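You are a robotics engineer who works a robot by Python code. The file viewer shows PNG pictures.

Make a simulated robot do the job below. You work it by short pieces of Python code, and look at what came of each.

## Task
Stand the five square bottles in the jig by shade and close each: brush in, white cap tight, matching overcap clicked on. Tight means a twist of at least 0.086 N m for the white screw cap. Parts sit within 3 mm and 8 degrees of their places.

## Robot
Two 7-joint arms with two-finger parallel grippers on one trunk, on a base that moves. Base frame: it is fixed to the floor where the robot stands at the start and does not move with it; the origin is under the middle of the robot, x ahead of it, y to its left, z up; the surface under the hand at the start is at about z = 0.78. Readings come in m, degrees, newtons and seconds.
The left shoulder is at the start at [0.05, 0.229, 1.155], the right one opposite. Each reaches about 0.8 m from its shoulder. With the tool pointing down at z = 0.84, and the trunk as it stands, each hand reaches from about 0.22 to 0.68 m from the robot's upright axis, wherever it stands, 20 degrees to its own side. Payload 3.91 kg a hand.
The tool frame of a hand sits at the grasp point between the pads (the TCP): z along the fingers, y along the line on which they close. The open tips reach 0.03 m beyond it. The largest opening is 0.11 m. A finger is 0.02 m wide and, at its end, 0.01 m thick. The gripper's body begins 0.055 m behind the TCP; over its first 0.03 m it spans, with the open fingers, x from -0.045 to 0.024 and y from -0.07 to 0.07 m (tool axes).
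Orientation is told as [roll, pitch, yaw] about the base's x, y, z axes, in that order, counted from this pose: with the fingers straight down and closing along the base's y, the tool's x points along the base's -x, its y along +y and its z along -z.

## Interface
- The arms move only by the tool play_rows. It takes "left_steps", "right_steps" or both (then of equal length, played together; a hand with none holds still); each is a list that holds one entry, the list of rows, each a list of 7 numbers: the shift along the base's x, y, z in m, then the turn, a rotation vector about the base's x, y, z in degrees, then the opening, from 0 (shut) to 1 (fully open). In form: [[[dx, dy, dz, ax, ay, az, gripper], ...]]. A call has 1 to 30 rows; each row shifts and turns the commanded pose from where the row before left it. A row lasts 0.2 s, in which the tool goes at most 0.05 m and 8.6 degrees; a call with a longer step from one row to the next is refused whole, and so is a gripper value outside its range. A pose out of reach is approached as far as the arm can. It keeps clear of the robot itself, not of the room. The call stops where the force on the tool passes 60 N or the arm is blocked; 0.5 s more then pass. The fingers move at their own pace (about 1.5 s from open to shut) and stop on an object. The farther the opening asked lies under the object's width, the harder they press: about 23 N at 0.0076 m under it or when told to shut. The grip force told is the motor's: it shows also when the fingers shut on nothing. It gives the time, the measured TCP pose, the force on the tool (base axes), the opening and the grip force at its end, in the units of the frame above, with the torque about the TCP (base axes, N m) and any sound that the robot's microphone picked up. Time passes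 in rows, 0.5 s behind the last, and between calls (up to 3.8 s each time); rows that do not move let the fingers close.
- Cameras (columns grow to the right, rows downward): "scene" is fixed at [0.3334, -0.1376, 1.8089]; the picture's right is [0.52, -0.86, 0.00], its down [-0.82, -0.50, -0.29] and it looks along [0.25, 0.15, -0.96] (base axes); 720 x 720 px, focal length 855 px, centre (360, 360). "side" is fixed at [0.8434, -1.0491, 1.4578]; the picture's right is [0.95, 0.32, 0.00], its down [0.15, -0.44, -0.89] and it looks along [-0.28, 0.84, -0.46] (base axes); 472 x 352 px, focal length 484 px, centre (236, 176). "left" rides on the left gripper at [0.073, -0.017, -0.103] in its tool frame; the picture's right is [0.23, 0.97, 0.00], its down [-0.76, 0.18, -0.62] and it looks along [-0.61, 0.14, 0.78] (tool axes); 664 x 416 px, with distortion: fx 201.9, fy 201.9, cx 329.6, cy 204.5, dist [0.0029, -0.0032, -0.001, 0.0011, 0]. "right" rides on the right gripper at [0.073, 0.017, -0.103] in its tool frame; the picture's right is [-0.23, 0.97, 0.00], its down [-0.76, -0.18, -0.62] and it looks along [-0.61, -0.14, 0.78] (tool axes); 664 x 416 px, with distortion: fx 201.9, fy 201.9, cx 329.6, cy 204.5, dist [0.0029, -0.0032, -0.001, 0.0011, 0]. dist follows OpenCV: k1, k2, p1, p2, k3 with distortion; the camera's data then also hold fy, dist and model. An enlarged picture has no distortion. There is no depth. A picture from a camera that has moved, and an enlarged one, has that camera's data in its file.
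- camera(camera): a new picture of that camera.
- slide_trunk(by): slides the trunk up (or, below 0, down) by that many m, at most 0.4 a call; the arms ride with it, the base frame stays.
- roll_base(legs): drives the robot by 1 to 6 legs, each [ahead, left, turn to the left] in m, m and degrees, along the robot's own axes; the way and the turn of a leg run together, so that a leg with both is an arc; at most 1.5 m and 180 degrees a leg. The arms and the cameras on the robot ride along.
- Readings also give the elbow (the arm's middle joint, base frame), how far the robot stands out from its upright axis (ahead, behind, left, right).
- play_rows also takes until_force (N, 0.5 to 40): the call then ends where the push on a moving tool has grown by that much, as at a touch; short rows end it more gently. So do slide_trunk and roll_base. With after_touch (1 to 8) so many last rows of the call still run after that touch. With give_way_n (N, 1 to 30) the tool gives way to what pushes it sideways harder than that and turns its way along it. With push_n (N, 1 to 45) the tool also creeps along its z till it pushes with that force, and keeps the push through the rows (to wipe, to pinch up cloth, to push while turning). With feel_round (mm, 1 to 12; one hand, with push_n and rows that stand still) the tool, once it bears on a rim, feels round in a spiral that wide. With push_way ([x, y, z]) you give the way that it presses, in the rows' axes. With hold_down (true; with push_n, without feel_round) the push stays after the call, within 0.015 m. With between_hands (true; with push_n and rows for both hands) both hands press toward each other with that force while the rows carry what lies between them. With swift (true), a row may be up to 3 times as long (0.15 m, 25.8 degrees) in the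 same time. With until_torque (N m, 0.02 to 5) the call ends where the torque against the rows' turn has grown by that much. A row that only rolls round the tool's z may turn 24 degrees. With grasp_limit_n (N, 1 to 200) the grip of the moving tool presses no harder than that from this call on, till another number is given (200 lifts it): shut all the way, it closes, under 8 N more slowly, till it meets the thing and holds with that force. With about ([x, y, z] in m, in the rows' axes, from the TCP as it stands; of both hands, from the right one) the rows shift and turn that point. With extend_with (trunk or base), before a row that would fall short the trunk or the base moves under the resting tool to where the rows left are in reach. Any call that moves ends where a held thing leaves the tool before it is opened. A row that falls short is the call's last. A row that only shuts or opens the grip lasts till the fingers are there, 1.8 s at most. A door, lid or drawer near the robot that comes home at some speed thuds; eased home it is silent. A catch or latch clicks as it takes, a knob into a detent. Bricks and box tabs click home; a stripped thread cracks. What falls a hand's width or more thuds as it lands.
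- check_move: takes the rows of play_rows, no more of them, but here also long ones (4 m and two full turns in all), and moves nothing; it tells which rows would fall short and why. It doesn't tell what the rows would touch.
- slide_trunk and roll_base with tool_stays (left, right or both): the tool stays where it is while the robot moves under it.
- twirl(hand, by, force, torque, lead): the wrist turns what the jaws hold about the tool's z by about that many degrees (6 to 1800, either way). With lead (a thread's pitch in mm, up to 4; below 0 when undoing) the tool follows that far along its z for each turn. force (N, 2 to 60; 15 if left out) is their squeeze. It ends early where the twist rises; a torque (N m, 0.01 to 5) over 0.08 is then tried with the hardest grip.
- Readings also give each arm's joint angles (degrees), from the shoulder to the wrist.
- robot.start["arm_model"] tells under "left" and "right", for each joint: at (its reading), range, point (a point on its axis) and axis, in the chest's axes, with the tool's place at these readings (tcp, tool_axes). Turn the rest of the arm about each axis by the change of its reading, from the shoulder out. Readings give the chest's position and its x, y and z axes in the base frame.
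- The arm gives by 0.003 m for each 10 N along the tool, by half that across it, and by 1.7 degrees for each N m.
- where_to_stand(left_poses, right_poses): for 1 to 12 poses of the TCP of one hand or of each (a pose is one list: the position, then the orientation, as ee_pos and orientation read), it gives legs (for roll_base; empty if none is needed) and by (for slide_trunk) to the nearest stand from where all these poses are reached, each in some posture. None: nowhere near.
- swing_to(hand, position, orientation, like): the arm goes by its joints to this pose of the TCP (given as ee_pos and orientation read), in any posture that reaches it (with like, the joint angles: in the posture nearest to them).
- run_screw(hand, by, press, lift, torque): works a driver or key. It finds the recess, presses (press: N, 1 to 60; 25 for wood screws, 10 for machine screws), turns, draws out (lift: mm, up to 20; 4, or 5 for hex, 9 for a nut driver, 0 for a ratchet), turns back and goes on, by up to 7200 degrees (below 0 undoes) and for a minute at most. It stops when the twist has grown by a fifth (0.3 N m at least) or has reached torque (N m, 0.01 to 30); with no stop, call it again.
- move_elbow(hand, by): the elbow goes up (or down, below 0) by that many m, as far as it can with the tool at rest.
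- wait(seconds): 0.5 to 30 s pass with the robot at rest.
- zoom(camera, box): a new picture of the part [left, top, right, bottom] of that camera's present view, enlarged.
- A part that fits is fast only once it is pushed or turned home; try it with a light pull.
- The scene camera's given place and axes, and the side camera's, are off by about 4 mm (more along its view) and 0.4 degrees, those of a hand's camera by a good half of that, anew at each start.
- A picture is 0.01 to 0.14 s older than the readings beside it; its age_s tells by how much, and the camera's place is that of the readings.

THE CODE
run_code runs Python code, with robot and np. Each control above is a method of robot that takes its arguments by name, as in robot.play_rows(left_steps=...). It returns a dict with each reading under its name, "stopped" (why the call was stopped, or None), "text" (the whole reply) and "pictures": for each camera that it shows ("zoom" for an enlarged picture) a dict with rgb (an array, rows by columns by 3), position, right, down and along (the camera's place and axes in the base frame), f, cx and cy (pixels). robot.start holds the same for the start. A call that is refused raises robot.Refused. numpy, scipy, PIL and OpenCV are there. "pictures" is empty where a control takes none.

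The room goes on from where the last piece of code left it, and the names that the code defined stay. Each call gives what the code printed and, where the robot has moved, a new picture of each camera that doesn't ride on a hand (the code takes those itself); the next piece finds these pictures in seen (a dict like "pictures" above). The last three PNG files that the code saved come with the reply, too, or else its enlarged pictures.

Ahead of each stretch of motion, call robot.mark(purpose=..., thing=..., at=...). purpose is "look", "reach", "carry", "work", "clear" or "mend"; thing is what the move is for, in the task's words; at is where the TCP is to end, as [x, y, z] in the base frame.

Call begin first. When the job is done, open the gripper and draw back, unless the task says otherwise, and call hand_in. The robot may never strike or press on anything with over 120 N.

Request:
begin()

```text
The code runs in /workdir/runs/start0.
time: 0.0
left_ee_pos: [0.5203, 0.2924, 1.1266]
left_orientation: [0.1, 0.0, 0.0]
left_wrist_force: [0.6, 0.4, -1.1]
left_moment: [-0.02, 0.0, 0.0]
left_gripper_width: 0.11
left_gripper_force: 0.0
left_joint angles: [99.2, 44.3, -74.1, 77.3, -88.2, 113.1, -145.6]
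left_elbow: [0.2815, 0.4314, 1.1987]
right_ee_pos: [0.4813, -0.2043, 1.03]
right_orientation: [-0.1, 0.0, 0.0]
right_wrist_force: [0.6, -1.5, -0.1]
right_moment: [0.01, 0.02, 0.0]
right_gripper_width: 0.1102
right_gripper_force: 0.2
right_joint angles: [74.8, 38.5, -56.8, 96.4, -100.1, 114.3, -127.7]
right_elbow: [0.2972, -0.4053, 1.1004]
trunk travel left (down, up): [-0.375, 0.128]
robot x, y, heading: [0.0006, -0.0013, -0.5]
stands out: [0.568, 0.295, 0.499, 0.482]
chest position: [0.0004, 0.0007, 1.1551]
chest axes: [[1.0, 0.0, 0.0], [0.0, 1.0, 0.0], [0.0, 0.0, 1.0]]
at 0 s; pictures: scene, side
```

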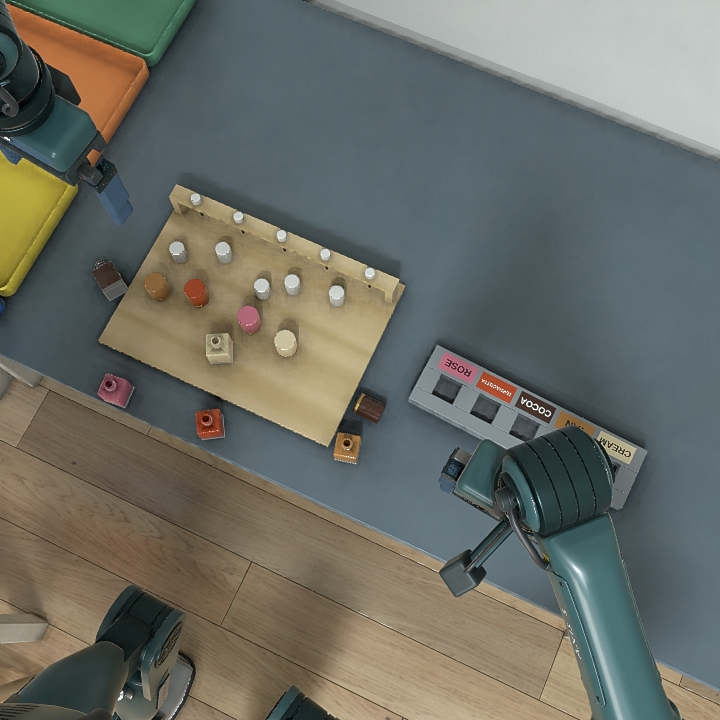

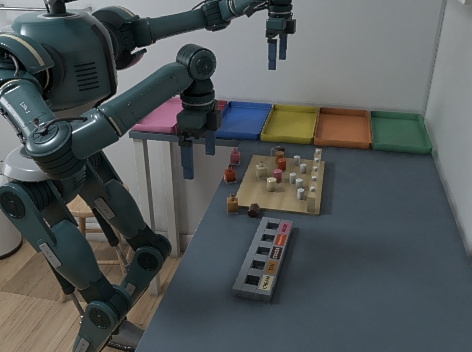

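```python
from PIL import Image
import numpy as np, json
print(robot.start.keys())
print(robot.start['arm_model'])
def save(p,name): Image.fromarray(p['rgb'].astype(np.uint8)).save(name)
r=robot.zoom(camera='scene',box=[80,160,420,500]); print(r['text']); save(r['pictures']['zoom'],'z1.png')
r=robot.zoom(camera='scene',box=[400,300,660,560]); save(r['pictures']['zoom'],'z2.png')
r=robot.zoom(camera='side',box=[210,130,350,235]); save(r['pictures']['zoom'],'z3.png')
print({k:(v if k!='rgb' else v.shape) for k,v in r['pictures']['zoom'].items()})
```

```text
dict_keys(['stopped', 'text', 'time', 'left_ee_pos', 'left_orientation', 'left_wrist_force', 'left_moment', 'left_gripper_width', 'left_gripper_force', 'left_joint angles', 'left_elbow', 'right_ee_pos', 'right_orientation', 'right_wrist_force', 'right_moment', 'right_gripper_width', 'right_gripper_force', 'right_joint angles', 'right_elbow', 'trunk travel left (down, up)', 'robot x, y, heading', 'stands out', 'chest position', 'chest axes', 'pictures', 'arm_model'])
{'left': {'at': [99.16, 44.29, -74.14, 77.35, -88.21, 113.11, -145.62], 'range': [[-66.0, 170.0], [-23.0, 147.0], [-147.0, 147.0], [2.0, 144.0], [-164.0, 164.0], [-115.0, 115.0], [-172.0, 172.0]], 'point': [[0.05, 0.1646, 0.0], [0.05, 0.229, 0.0], [0.1157, 0.2939, 0.0106], [0.2815, 0.4317, 0.0428], [0.3654, 0.3985, 0.0811], [0.5204, 0.2927, 0.1612], [0.5204, 0.2927, 0.1062]], 'axis': [[0.0, -1.0, 0.0], [-0.1591, 0.0, 0.9873], [-0.7067, -0.6983, -0.1139], [0.3415, -0.1956, -0.9193], [-0.7594, 0.5188, -0.3925], [0.5642, 0.8257, -0.0002], [0.0, 0.0002, 1.0]], 'slides': [False, False, False, False, False, False, False], 'tcp': [0.5204, 0.2927, -0.0288], 'tool_axes': [[-1.0, -0.0006, 0.0], [-0.0006, 1.0, -0.0002], [0.0, -0.0002, -1.0]]}, 'right': {'at': [74.78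, 38.49, -56.82, 96.45, -100.12, 114.33, -127.71], 'range': [[-66.0, 170.0], [-23.0, 147.0], [-147.0, 147.0], [2.0, 144.0], [-164.0, 164.0], [-115.0, 115.0], [-172.0, 172.0]], 'point': [[0.05, -0.1646, 0.0], [0.05, -0.229, 0.0], [0.1202, -0.2869, -0.0191], [0.2971, -0.4088, -0.0559], [0.367, -0.3505, -0.0195], [0.4807, -0.2035, 0.0645], [0.4807, -0.2035, 0.0095]], 'axis': [[0.0, -1.0, 0.0], [-0.2625, 0.0, -0.9649], [0.7553, -0.6224, -0.2055], [-0.109, -0.4284, 0.897], [0.5574, 0.7209, 0.4119], [-0.7911, 0.6116, 0.0001], [-0.0001, 0.0, -1.0]], 'slides': [False, False, False, False, False, False, False], 'tcp': [0.4807, -0.2035, -0.1255], 'tool_axes': [[-1.0, 0.0, 0.0001], [0.0, 1.0, 0.0], [-0.0001, 0.0, -1.0]]}}
2.12 times; it has an f, cx and cy of its own
{'position': array([ 0.8434, -1.0491,  1.4578]), 'right': array([0.9481, 0.3181, 0.    ]), 'down': array([ 0.1476, -0.4399, -0.8858]), 'along': array([-0.2817,  0.8398, -0.464 ]), 'f': 1621.1, 'cx': 88.5, 'cy': 154.2, 'age_s': 0.048, 'rgb': (352, 472, 3)}
at 0 s; pictures: z1.png, z2.png, z3.png
```

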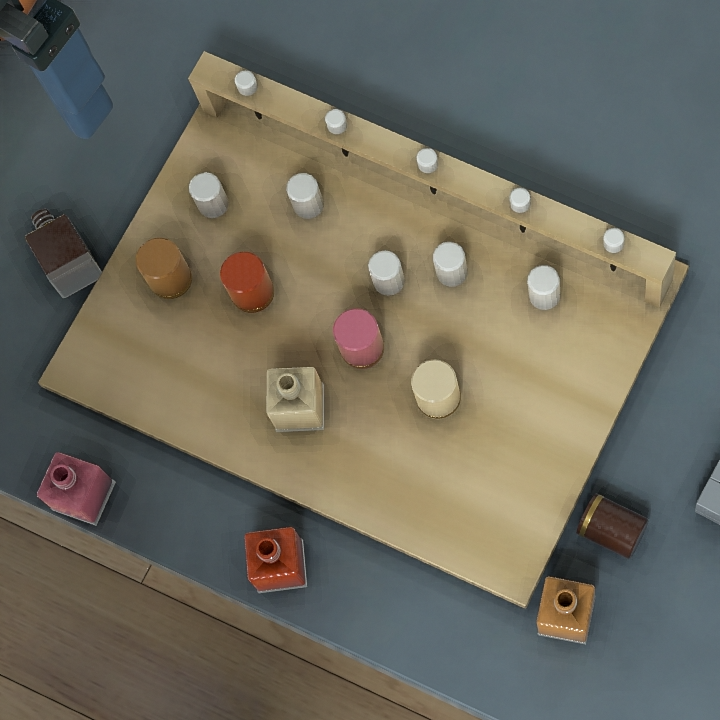

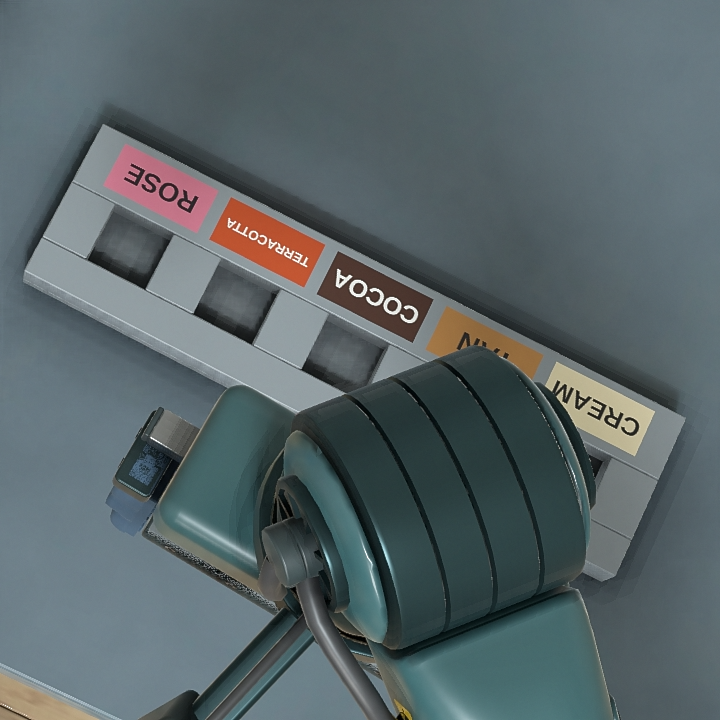

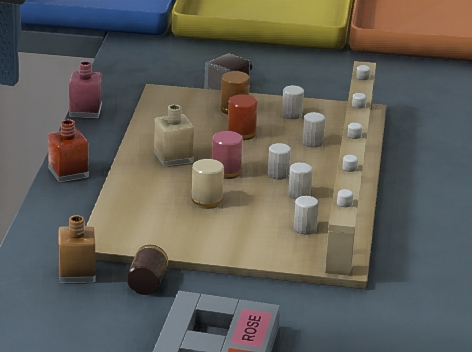

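```python
Z={}
def zm(cam,box,name):
    r=robot.zoom(camera=cam,box=box); p=r['pictures']['zoom']; Z[name]=p; save(p,name+'.png'); return p
zm('scene',[80,230,200,350],'a1')
zm('scene',[160,170,280,290],'a2')
zm('scene',[300,370,420,490],'a3')
for k,p in robot.start['pictures'].items(): print(k,{a:(v if a!='rgb' else v.shape) for a,v in p.items()})
```

```text
scene {'position': array([ 0.3334, -0.1376,  1.8089]), 'right': array([ 0.5185, -0.8551,  0.    ]), 'down': array([-0.8188, -0.4965, -0.2882]), 'along': array([ 0.2465,  0.1494, -0.9576]), 'f': 855.4, 'cx': 360.0, 'cy': 360.0, 'age_s': 0.086, 'rgb': (720, 720, 3)}
right {'position': array([ 0.408 , -0.1861,  1.1338]), 'right': array([2.264e-01, 9.740e-01, 4.000e-04]), 'down': array([ 0.7627, -0.1775,  0.622 ]), 'along': array([ 0.6059, -0.1405, -0.783 ]), 'f': 201.9, 'cx': 329.6, 'cy': 204.5, 'fy': 201.9, 'dist': array([ 0.0029, -0.0032, -0.001 ,  0.0011,  0.    ]), 'model': 'radial', 'age_s': 0.038, 'rgb': (416, 664, 3)}
left {'position': array([0.446 , 0.2749, 1.2294]), 'right': array([-0.2282,  0.9736, -0.0018]), 'down': array([0.7618, 0.1797, 0.6224]), 'along': array([ 0.6063,  0.1407, -0.7827]), 'f': 201.9, 'cx': 329.6, 'cy': 204.5, 'fy': 201.9, 'dist': array([ 0.0029, -0.0032, -0.001 ,  0.0011,  0.    ]), 'model': 'radial', 'age_s': 0.021, 'rgb': (416, 664, 3)}
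side {'position': array([ 0.8434, -1.0491,  1.4578]), 'right': array([0.9481, 0.3181, 0.    ]), 'down': array([ 0.1476, -0.4399, -0.8858]), 'along': array([-0.2817,  0.8398, -0.464 ]), 'f': 483.6, 'cx': 236.0, 'cy': 176.0, 'age_s': 0.048, 'rgb': (352, 472, 3)}
at 0 s; pictures: a1.png, a2.png, a3.png
```

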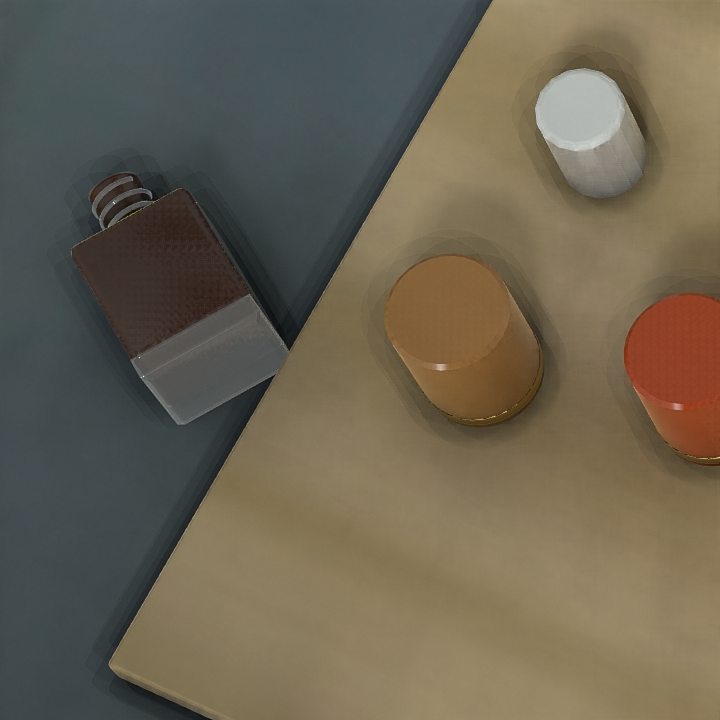

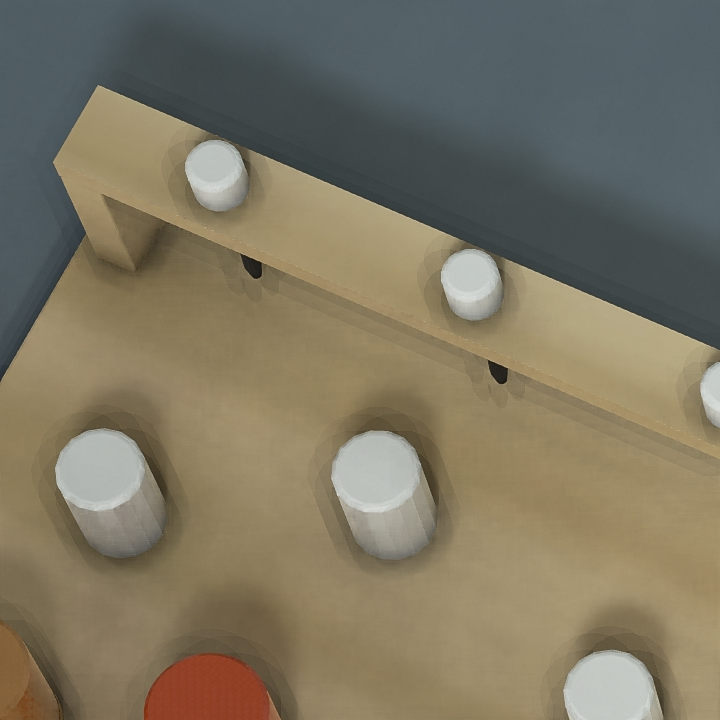

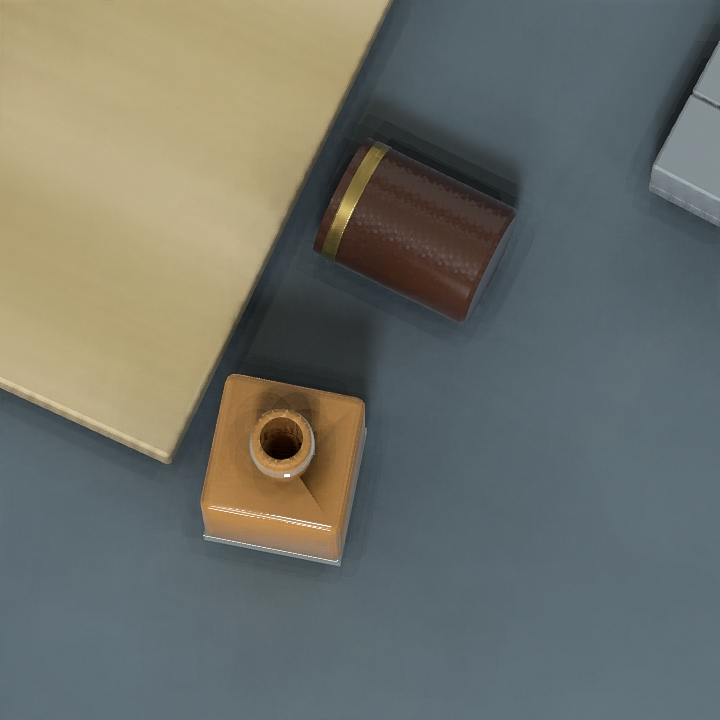

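```python
pl=robot.camera(camera='left')['pictures']['left']; save(pl,'l.png')
pr=robot.camera(camera='right')['pictures']['right']; save(pr,'r.png')
print({a:(v if a!='rgb' else v.shape) for a,v in pl.items()})
print({a:(v if a!='rgb' else v.shape) for a,v in pr.items()})
zm('side',[255,138,335,198],'s1')
```

```text
{'position': array([0.446 , 0.2749, 1.2294]), 'right': array([-0.2282,  0.9736, -0.0018]), 'down': array([0.7618, 0.1797, 0.6224]), 'along': array([ 0.6063,  0.1407, -0.7827]), 'f': 201.9, 'cx': 329.6, 'cy': 204.5, 'fy': 201.9, 'dist': array([ 0.0029, -0.0032, -0.001 ,  0.0011,  0.    ]), 'model': 'radial', 'age_s': 0.021, 'rgb': (416, 664, 3)}
{'position': array([ 0.408 , -0.1861,  1.1338]), 'right': array([2.264e-01, 9.740e-01, 4.000e-04]), 'down': array([ 0.7627, -0.1775,  0.622 ]), 'along': array([ 0.6059, -0.1405, -0.783 ]), 'f': 201.9, 'cx': 329.6, 'cy': 204.5, 'fy': 201.9, 'dist': array([ 0.0029, -0.0032, -0.001 ,  0.0011,  0.    ]), 'model': 'radial', 'age_s': 0.038, 'rgb': (416, 664, 3)}
at 0 s; pictures: l.png, r.png, s1.png
```

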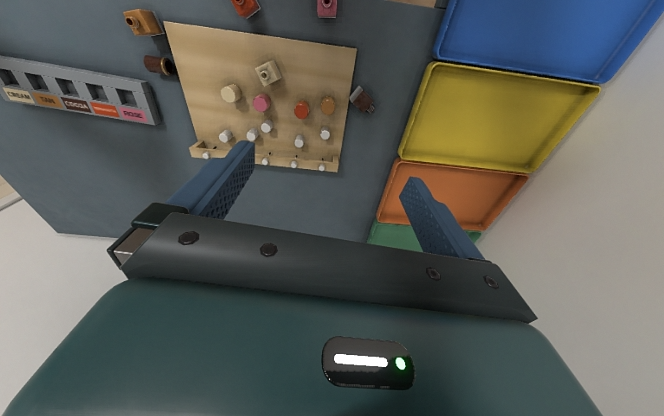

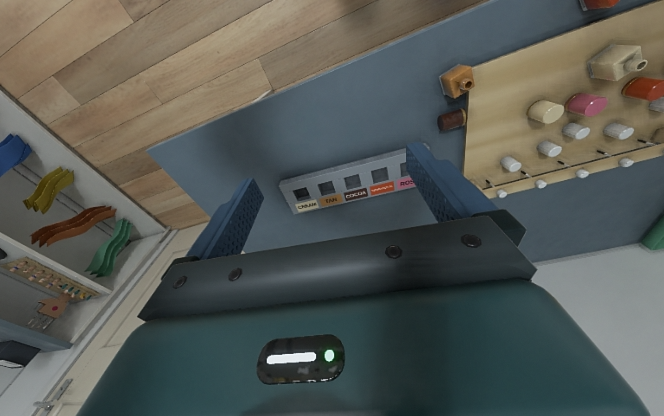

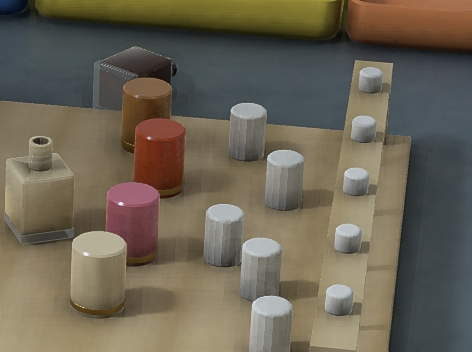

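```python
zm('right',[420,40,560,130],'r1')
zm('right',[470,110,664,230],'r2')
zm('right',[270,135,430,235],'r3')
for n in ['r1','r2','r3']: print({a:(v if a!='rgb' else v.shape) for a,v in Z[n].items()})
```

```text
{'position': array([ 0.408 , -0.1861,  1.1338]), 'right': array([2.264e-01, 9.740e-01, 4.000e-04]), 'down': array([ 0.7627, -0.1775,  0.622 ]), 'along': array([ 0.6059, -0.1405, -0.783 ]), 'f': 927.6, 'cx': -404.3, 'cy': 755.6, 'age_s': 0.038, 'rgb': (415, 664, 3)}
{'position': array([ 0.408 , -0.1861,  1.1338]), 'right': array([2.264e-01, 9.740e-01, 4.000e-04]), 'down': array([ 0.7627, -0.1775,  0.622 ]), 'along': array([ 0.6059, -0.1405, -0.783 ]), 'f': 672.5, 'cx': -465.9, 'cy': 322.2, 'age_s': 0.038, 'rgb': (415, 664, 3)}
{'position': array([ 0.408 , -0.1861,  1.1338]), 'right': array([2.264e-01, 9.740e-01, 4.000e-04]), 'down': array([ 0.7627, -0.1775,  0.622 ]), 'along': array([ 0.6059, -0.1405, -0.783 ]), 'f': 838.5, 'cx': 247.6, 'cy': 288.1, 'age_s': 0.038, 'rgb': (415, 664, 3)}
at 0 s; pictures: r1.png, r2.png, r3.png
```

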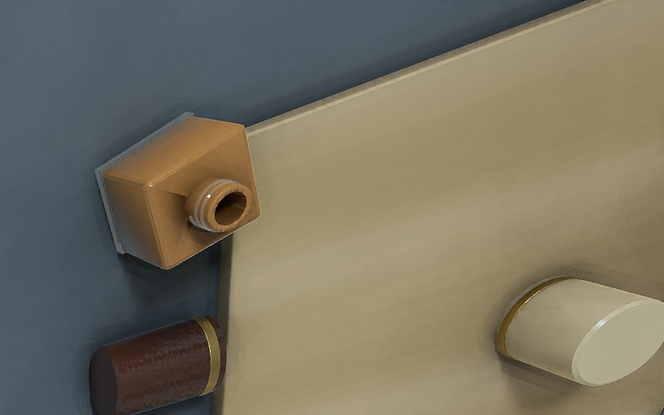

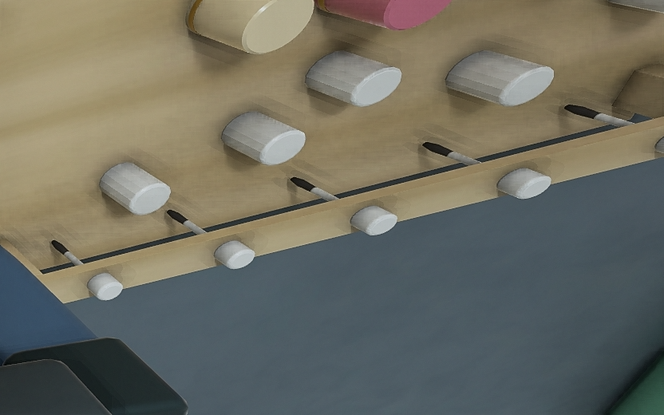

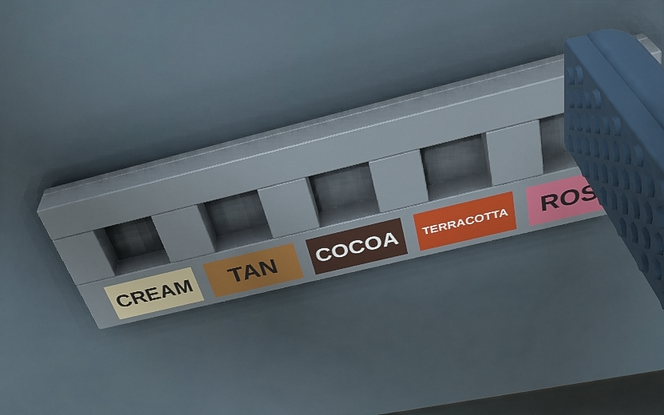

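```python
zm('left',[290,70,400,140],'l1')
zm('left',[100,0,260,100],'l2')
zm('left',[180,85,350,190],'l3')
```

```text
at 0 s; pictures: l1.png, l2.png, l3.png
```

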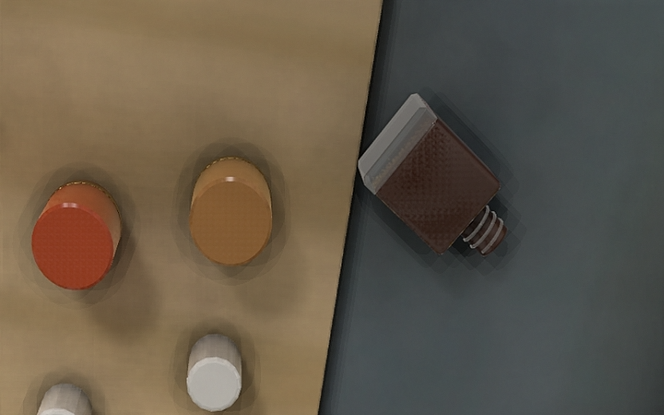

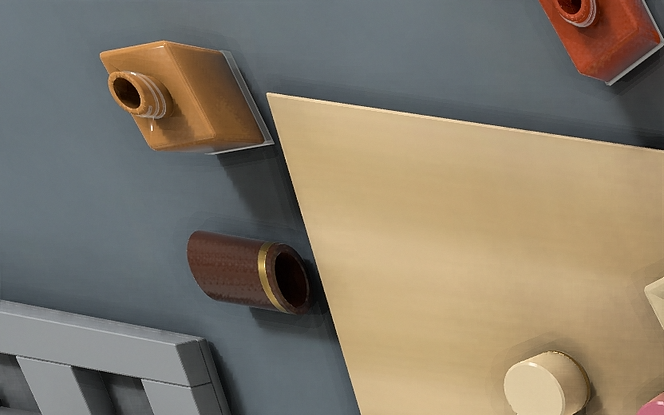

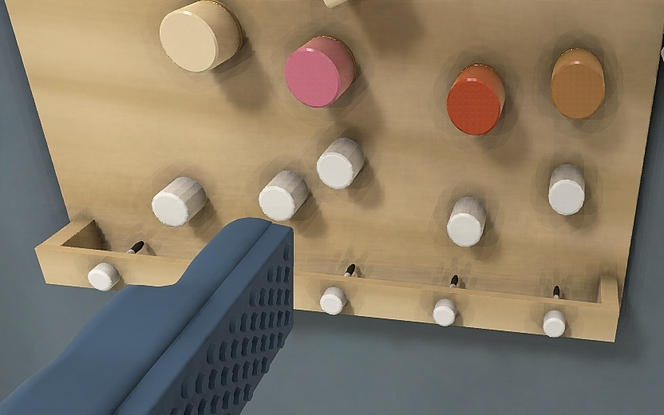

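```python
import cv2
from scipy.spatial.transform import Rotation as Rot
from scipy.optimize import least_squares
def zm2(cam,box,name):
    r=robot.zoom(camera=cam,box=box); p=r['pictures']['zoom']; p['cam']=cam; Z[name]=p; return p
zm2('scene',[80,160,420,500],'z1'); zm2('scene',[400,300,660,560],'z2'); zm2('side',[210,130,350,235],'z3')
for n,c in dict(a1='scene',a2='scene',a3='scene',s1='side',r1='right',r2='right',r3='right',l1='left',l2='left',l3='left').items(): Z[n]['cam']=c
def ray(p,uv):
    d=p['along']+p['right']*(uv[0]-p['cx'])/p['f']+p['down']*(uv[1]-p['cy'])/p['f']
    return np.array(p['position']),d/np.linalg.norm(d)
def proj(p,X):
    X=np.atleast_2d(X)-p['position']; z=X@p['along']
    return np.stack([p['cx']+p['f']*(X@p['right'])/z,p['cy']+p['f']*(X@p['down'])/z],-1).squeeze()
def onz(p,uv,z):
    o,d=ray(p,uv); return o+d*(z-o[2])/d[2]
def tri(obs):
    A=np.zeros((3,3));b=np.zeros(3);R=[]
    for n,uv in obs:
        o,d=ray(Z[n] if isinstance(n,str) else n,uv); M=np.eye(3)-np.outer(d,d);A+=M;b+=M@o;R.append((o,M))
    X=np.linalg.solve(A,b); return X,[round(float(np.linalg.norm(M@(X-o))*1000),1) for o,M in R]
np.set_printoptions(precision=4,suppress=True,linewidth=160)
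F={
'B1':[('a3',(169,456)),('l2',(267,93)),],
'tan_mouth':[('a3',(281,438)),('l2',(126,92)),('r1',(230,207)),('z3',(77,219))],
'oc_cream':[('z1',(434,382)),('l3',(188,39)),('r1',(625,342)),('s1',(98,245))],
'oc_rose':[('z1',(356,330)),('l3',(314,78)),('s1',(132,195))],
'oc_terra':[('z1',(243,273)),('l3',(474,106)),('s1',(160,130))],
'oc_tan':[('a1',(447,311)),('l1',(230,222)),('s1',(147,89))],
'w1':[('a2',(99,468)),('l3',(566,197)),('s1',(248,111))],
'w2':[('a2',(375,470)),('l3',(464,228)),('s1',(285,159)),('r2',(528,86))],
'w3':[('z1',(384,266)),('l3',(336,169)),('s1',(224,214)),('r2',(376,86))],
'w4':[('z1',(449,256)),('l3',(278,203)),('s1',(261,247)),('r2',(282,147))],
'w5':[('z1',(543,281)),('l3',(171,208)),('s1',(271,305)),('r2',(150,199))],
'b1':[('a2',(213,165)),('l3',(554,326)),('s1',(371,73))],
'b2':[('a2',(469,274)),('l3',(444,315)),('s1',(363,122)),('r2',(533,186))],
'b3':[('z1',(427,157)),('l3',(332,303)),('s1',(356,175)),('r2',(381,222))],
'b4':[('z1',(520,197)),('s1',(348,231)),('r2',(240,257))],
'b5':[('z1',(614,237)),('l3',(100,279)),('s1',(339,293)),('r2',(109,289))],
'cream_mouth':[('z1',(287,383)),('s1',(40,141))],
'terra_mouth':[('z1',(267,548)),('z3',(68,124))],
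'rose_mouth':[('z1',(62,474)),('z3',(86,63))],
}
for k,v in F.items(): print(k,*tri(v))
```

```text
B1 [ 0.4822 -0.0008  0.7819] [2.0, 2.0]
tan_mouth [ 0.4894 -0.0216  0.8312] [3.1, 2.3, 1.1, 0.7]
oc_cream [0.5592 0.1103 0.8226] [4.0, 2.8, 2.1, 0.3]
oc_rose [0.5625 0.1662 0.8211] [4.0, 3.1, 1.9]
oc_terra [0.5577 0.2422 0.8213] [4.1, 3.3, 1.6]
oc_tan [0.5394 0.2896 0.8215] [3.8, 3.0, 1.4]
w1 [0.5931 0.2957 0.8138] [3.9, 3.0, 1.5]
w2 [0.6225 0.2458 0.8145] [4.3, 2.9, 0.7, 1.6]
w3 [0.6063 0.1766 0.8138] [4.2, 2.8, 0.9, 1.4]
w4 [0.6312 0.1472 0.8141] [4.3, 2.8, 1.3, 1.1]
w5 [0.6472 0.0915 0.8146] [4.0, 2.9, 1.2, 1.2]
b1 [0.6548 0.3029 0.8415] [4.1, 3.1, 1.6]
b2 [0.6613 0.2434 0.842 ] [4.4, 2.7, 1.2, 1.2]
b3 [0.6683 0.1838 0.8416] [4.5, 2.5, 1.1, 1.6]
b4 [0.6747 0.1213 0.8443] [2.6, 0.2, 2.7]
b5 [0.6821 0.064  0.8418] [3.8, 2.1, 1.1, 1.6]
cream_mouth [0.5129 0.1719 0.8423] [0.7, 0.7]
terra_mouth [0.4296 0.1309 0.8324] [0.7, 0.7]
rose_mouth [0.4052 0.2518 0.8345] [0.6, 0.6]
at 0 s; pictures: 017_zoom.png, 018_zoom.png, 019_zoom.png
```

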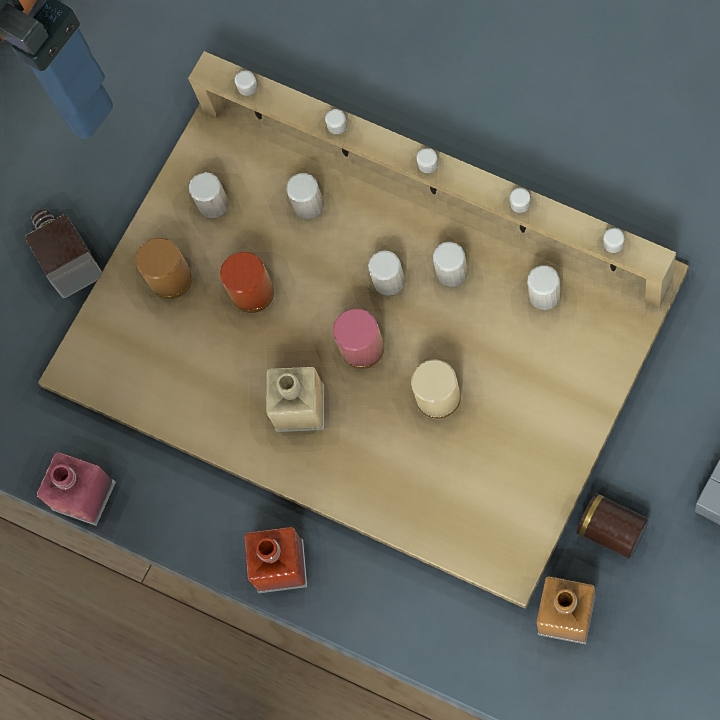

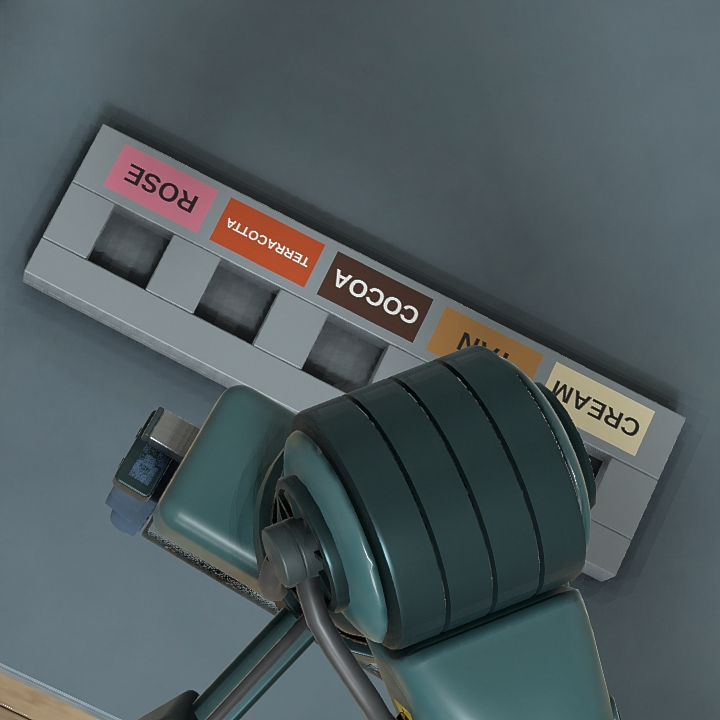

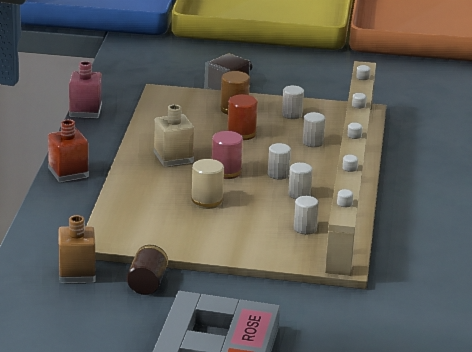

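```python
import time
def zs(cam,box,name,show=True):
    p=zm2(cam,box,name)
    if show: save(p,name+'.png')
    return p
zs('scene',[402,335,522,455],'j1')
zs('side',[225,205,305,265],'j2')
zs('side',[222,250,302,310],'j3')
S=Z['z1']
P0=robot.start['pictures']
for uv in [(0,357),(720,692),(40,375),(305,0),(720,165)]: print(uv,onz(P0['scene'],uv,0.777))
```

```text
(0, 357) [0.367  0.4136 0.777 ]
(720, 692) [ 0.4752 -0.5266  0.777 ]
(40, 375) [0.3743 0.3561 0.777 ]
(305, 0) [1.0216 0.3724 0.777 ]
(720, 165) [ 1.087  -0.2502  0.777 ]
at 0 s; pictures: j1.png, j2.png, j3.png
```

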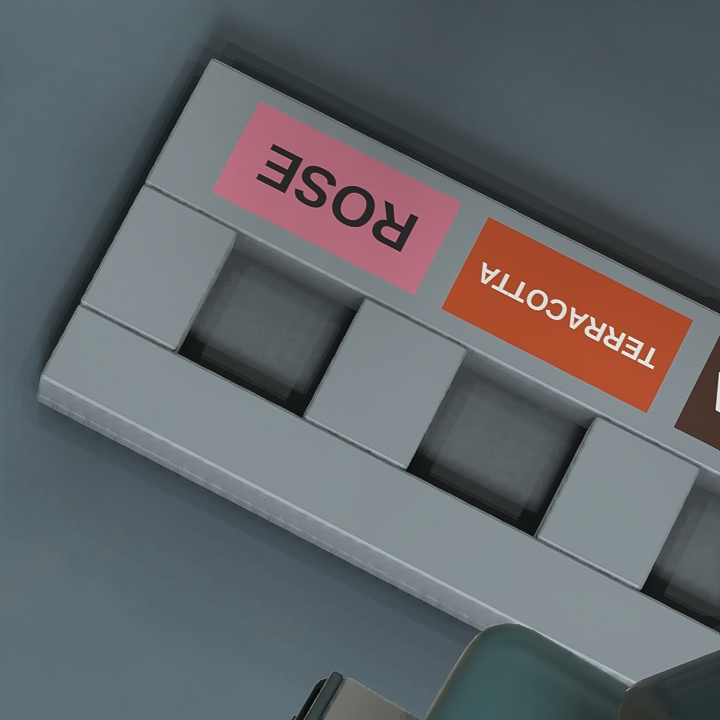

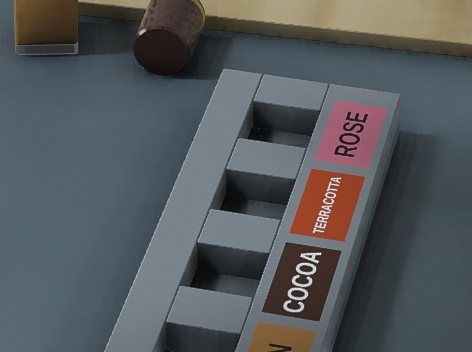

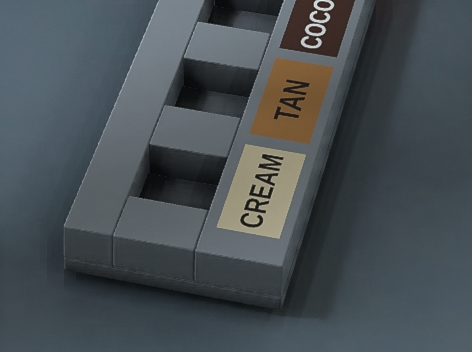

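```python
zs('side',[210,175,290,235],'s2')
zs('side',[210,138,290,198],'s3')
zs('side',[275,170,355,230],'s4')
```

```text
at 0 s; pictures: s2.png, s3.png, s4.png
```

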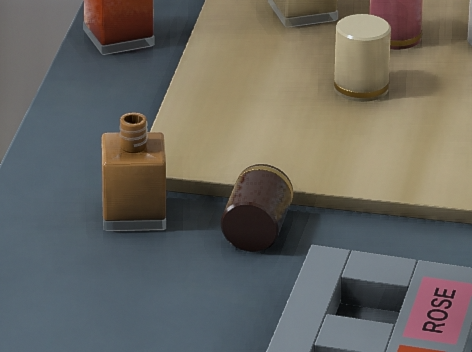

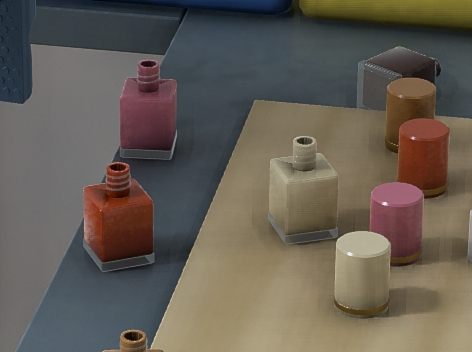

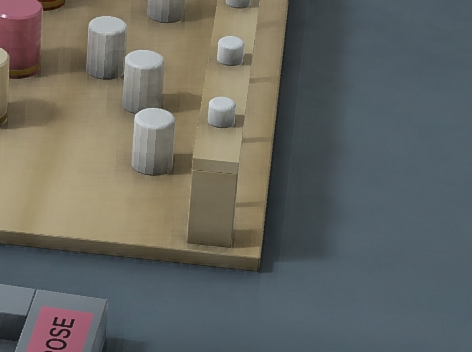

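```python
from scipy.ndimage import map_coordinates, gaussian_filter
PAR={}; PRI={}
def par(n,v,s=None):
    PAR[n]=float(v)
    if s is not None: PRI[n]=(float(v),s)
for c,(st,sr) in dict(scene=(.004,.4),side=(.004,.4),left=(.0022,.25),right=(.0022,.25)).items():
    for a in 'xyz':
        par(f'{c}.t{a}',0,st*(0.7 if a!='z' else 1.3)); par(f'{c}.r{a}',0,np.radians(sr)*0.8)
def cam(p,P=None):
    P=P or PAR; c=p['cam']
    R=np.stack([p['right'],p['down'],p['along']],1); U,_,Vt=np.linalg.svd(R); R=U@Vt
    t=np.array([P[f'{c}.t{a}'] for a in 'xyz']); r=np.array([P[f'{c}.r{a}'] for a in 'xyz'])
    k=p.get('pose')
    if k and f'{k}.tx' in P:
        t=t+np.array([P[f'{k}.t{a}'] for a in 'xyz']); r=r+np.array([P[f'{k}.r{a}'] for a in 'xyz'])
    R2=R@cv2.Rodrigues(r)[0]
    return dict(position=np.array(p['position'])+R@t,right=R2[:,0],down=R2[:,1],along=R2[:,2],f=p['f'],cx=p['cx'],cy=p['cy'])
def C(n): return cam(Z[n])
PTS={}  # name -> list of (pic,uv)
def tri2(obs): return tri([(C(n),uv) for n,uv in obs])
def point_ba(F,extra=None):
    names=list(F); cn=[k for k in PAR if k.split('.')[0] in('scene','side','left','right')]
    x0=np.r_[[PAR[k] for k in cn],np.concatenate([tri2(F[k])[0] for k in names])]
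    def res(x):
        P=dict(PAR); P.update(zip(cn,x)); X=x[len(cn):].reshape(-1,3); out=[(P[k]-PRI[k][0])/PRI[k][1] for k in cn]; cc={}
        for k,Xk in zip(names,X):
            for n,uv in F[k]:
                if n not in cc: cc[n]=cam(Z[n],P)
                out+=list((proj(cc[n],Xk)-uv)/1.0)
        return np.array(out)
    s=least_squares(res,x0,x_scale=1e-3,loss='soft_l1'); PAR.update(zip(cn,s.x)); return s
F.update({
'Lr1':[('j1',(260,101)),('j2',(388,107))],'Lr2':[('j1',(461,201)),('j2',(372,169))],'Lr3':[('j1',(416,295)),('j2',(316,162))],'Lr4':[('j1',(212,192)),('j2',(335,101))],
'Lt1':[('j1',(488,217)),('j2',(368,177)),('r3',(517,230))],'Lt2':[('j1',(692,320)),('j2',(349,243)),('r3',(420,251))],'Lt3':[('j1',(648,412)),('j2',(290,234)),('r3',(413,215))],'Lt4':[('j1',(442,308)),('j2',(312,169)),('r3',(513,191))],
'Lc2':[('z2',(656,409)),('j3',(281,238)),('r3',(119,319))],'Lc3':[('z2',(641,456)),('j3',(216,228)),('r3',(103,288))],'Lc1':[('z2',(558,362)),('j3',(305,153)),('r3',(204,300))],
'J1':[('j1',(212,59)),('j2',(399,93))],'J2':[('j1',(42,375)),('j2',(223,69)),('l2',(204,338))],'J3':[('z2',(685,418)),('j3',(283,266)),('r3',(101,328))],'J4':[('z2',(612,577)),('j3',(64,227)),('r3',(38,211))],
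'B2':[('a1',(110,662)),('s3',(254,100))],'B3':[('z1',(688,265)),('s4',(259,257))],
'pk1':[('j1',(236,232)),('j2',(320,109))],'pk2':[('j1',(365,298)),('j2',(307,147))],'pk3':[('j1',(304,415)),('j2',(238,139))],'pk4':[('j1',(175,350)),('j2',(253,102))],
})
s=point_ba(F); print(s.cost)
for c in ['scene','side','left','right']: print(c,[round(PAR[f'{c}.t{a}']*1000,1) for a in 'xyz'],[round(np.degrees(PAR[f'{c}.r{a}']),2) for a in 'xyz'])
X={}
for k,v in F.items():
    X[k],e=tri2(v); print(k,X[k],e)
```

```text
66.3607229101591
scene [np.float64(-1.1), np.float64(0.2), np.float64(-0.3)] [np.float64(0.04), np.float64(-0.2), np.float64(-0.22)]
side [np.float64(0.4), np.float64(1.6), np.float64(-0.0)] [np.float64(0.11), np.float64(-0.0), np.float64(0.14)]
left [np.float64(-0.5), np.float64(0.4), np.float64(-0.3)] [np.float64(-0.04), np.float64(-0.11), np.float64(-0.19)]
right [np.float64(0.2), np.float64(-0.3), np.float64(-1.0)] [np.float64(-0.03), np.float64(-0.09), np.float64(0.04)]
B1 [0.481  0.0018 0.79  ] [0.1, 0.1]
tan_mouth [ 0.489  -0.0208  0.8327] [0.3, 0.3, 0.3, 0.3]
oc_cream [0.5586 0.1111 0.8239] [0.3, 0.5, 0.9, 0.7]
oc_rose [0.5617 0.1672 0.823 ] [0.5, 0.5, 0.3]
oc_terra [0.5568 0.2431 0.823 ] [0.5, 0.3, 0.4]
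oc_tan [0.5385 0.2904 0.8231] [0.1, 0.1, 0.1]
w1 [0.5921 0.2967 0.8153] [0.1, 0.1, 0.1]
w2 [0.6219 0.2467 0.8153] [0.2, 0.5, 0.3, 0.4]
w3 [0.6057 0.1775 0.8149] [0.2, 0.1, 0.1, 0.3]
w4 [0.6306 0.1481 0.8152] [0.2, 0.3, 0.3, 0.3]
w5 [0.6466 0.0924 0.8157] [0.5, 0.3, 0.2, 0.4]
b1 [0.6537 0.3042 0.8428] [0.0, 0.2, 0.2]
b2 [0.6607 0.2444 0.8428] [0.2, 0.2, 0.3, 0.1]
b3 [0.6677 0.1848 0.8425] [0.3, 0.3, 0.1, 0.5]
b4 [0.6746 0.125  0.8426] [0.3, 0.2, 0.4]
b5 [0.6816 0.0651 0.8428] [0.5, 0.7, 0.2, 0.7]
cream_mouth [0.5112 0.177  0.8406] [0.1, 0.1]
terra_mouth [0.4277 0.1353 0.8311] [0.1, 0.1]
rose_mouth [0.403  0.2566 0.8333] [0.5, 0.5]
Lr1 [ 0.6537 -0.0605  0.8048] [0.2, 0.2]
Lr2 [ 0.6572 -0.1059  0.8037] [0.5, 0.5]
Lr3 [ 0.6347 -0.108   0.8037] [0.2, 0.2]
Lr4 [ 0.6316 -0.0619  0.8042] [0.0, 0.0]
Lt1 [ 0.6571 -0.1125  0.8043] [0.7, 0.4, 0.4]
Lt2 [ 0.6599 -0.1584  0.8036] [0.7, 0.7, 0.4]
Lt3 [ 0.6375 -0.1599  0.8043] [0.1, 0.2, 0.2]
Lt4 [ 0.6348 -0.1138  0.8043] [0.1, 0.2, 0.2]
Lc2 [ 0.668  -0.3147  0.8047] [0.8, 0.2, 0.8]
Lc3 [ 0.6461 -0.317   0.8051] [1.1, 0.5, 0.9]
Lc1 [ 0.6647 -0.2689  0.8052] [0.3, 0.2, 0.2]
J1 [ 0.656  -0.0478  0.8045] [0.2, 0.2]
J2 [ 0.5794 -0.0478  0.7983] [4.4, 2.5, 3.8]
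J3 [ 0.672  -0.3267  0.8036] [0.2, 0.1, 0.1]
J4 [ 0.5953 -0.3308  0.8035] [0.5, 0.2, 0.6]
B2 [0.4439 0.3188 0.7903] [0.3, 0.3]
B3 [0.7087 0.029  0.7897] [0.1, 0.1]
pk1 [ 0.627  -0.0703  0.8043] [0.2, 0.2]
pk2 [ 0.6287 -0.0995  0.8043] [0.3, 0.3]
pk3 [ 0.6006 -0.1012  0.8037] [0.4, 0.4]
pk4 [ 0.5989 -0.0722  0.8034] [0.2, 0.2]
at 0 s; pictures: none, as the robot has not moved
```

```python
F.pop('J2'); s=point_ba(F); print(s.cost)
for k,v in F.items(): X[k]=tri2(v)[0]
def camrep():
    for c in ['scene','side','left','right']: print(c,np.round([PAR[f'{c}.t{a}']*1000 for a in 'xyz'],1),np.round([np.degrees(PAR[f'{c}.r{a}']) for a in 'xyz'],2))
camrep()
# tan bottle corners
for nm,ob in dict(t_bot1=[('a3',(204,539)),('s2',(104,231))],t_bot2=[('a3',(339,565)),('r1',(95,170))],t_bot1r=[('a3',(204,539)),('r1',(192,112))],t_bot3=[('r1',(119,253)),('s2',(165,231))],t_b2s=[('a3',(339,565)),('s2',(104,231)),('r1',(95,170))]).items(): print(nm,*tri2(ob))
zs('scene',[80,330,200,450],'a4'); zs('scene',[170,320,290,440],'a5'); zs('scene',[230,240,350,360],'a6')
```

```text
34.820941277891976
scene [-1.7 -0.4 -1.2] [ 0.01 -0.18 -0.22]
side [ 0.4  1.2 -0.7] [0.08 0.01 0.16]
left [-0.8  0.4  0.1] [-0.06  0.   -0.08]
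right [ 0.3 -0.5 -1. ] [-0.05 -0.1   0.02]
t_bot1 [ 0.4725 -0.0104  0.7648] [1.3, 1.3]
t_bot2 [ 0.481  -0.0381  0.7831] [0.1, 0.1]
t_bot1r [ 0.4707 -0.0127  0.7881] [0.2, 0.2]
t_bot3 [ 0.5073 -0.0283  0.7826] [0.9, 0.9]
t_b2s [ 0.481  -0.038   0.7826] [0.1, 0.0, 0.1]
at 0 s; pictures: a4.png, a5.png, a6.png
```

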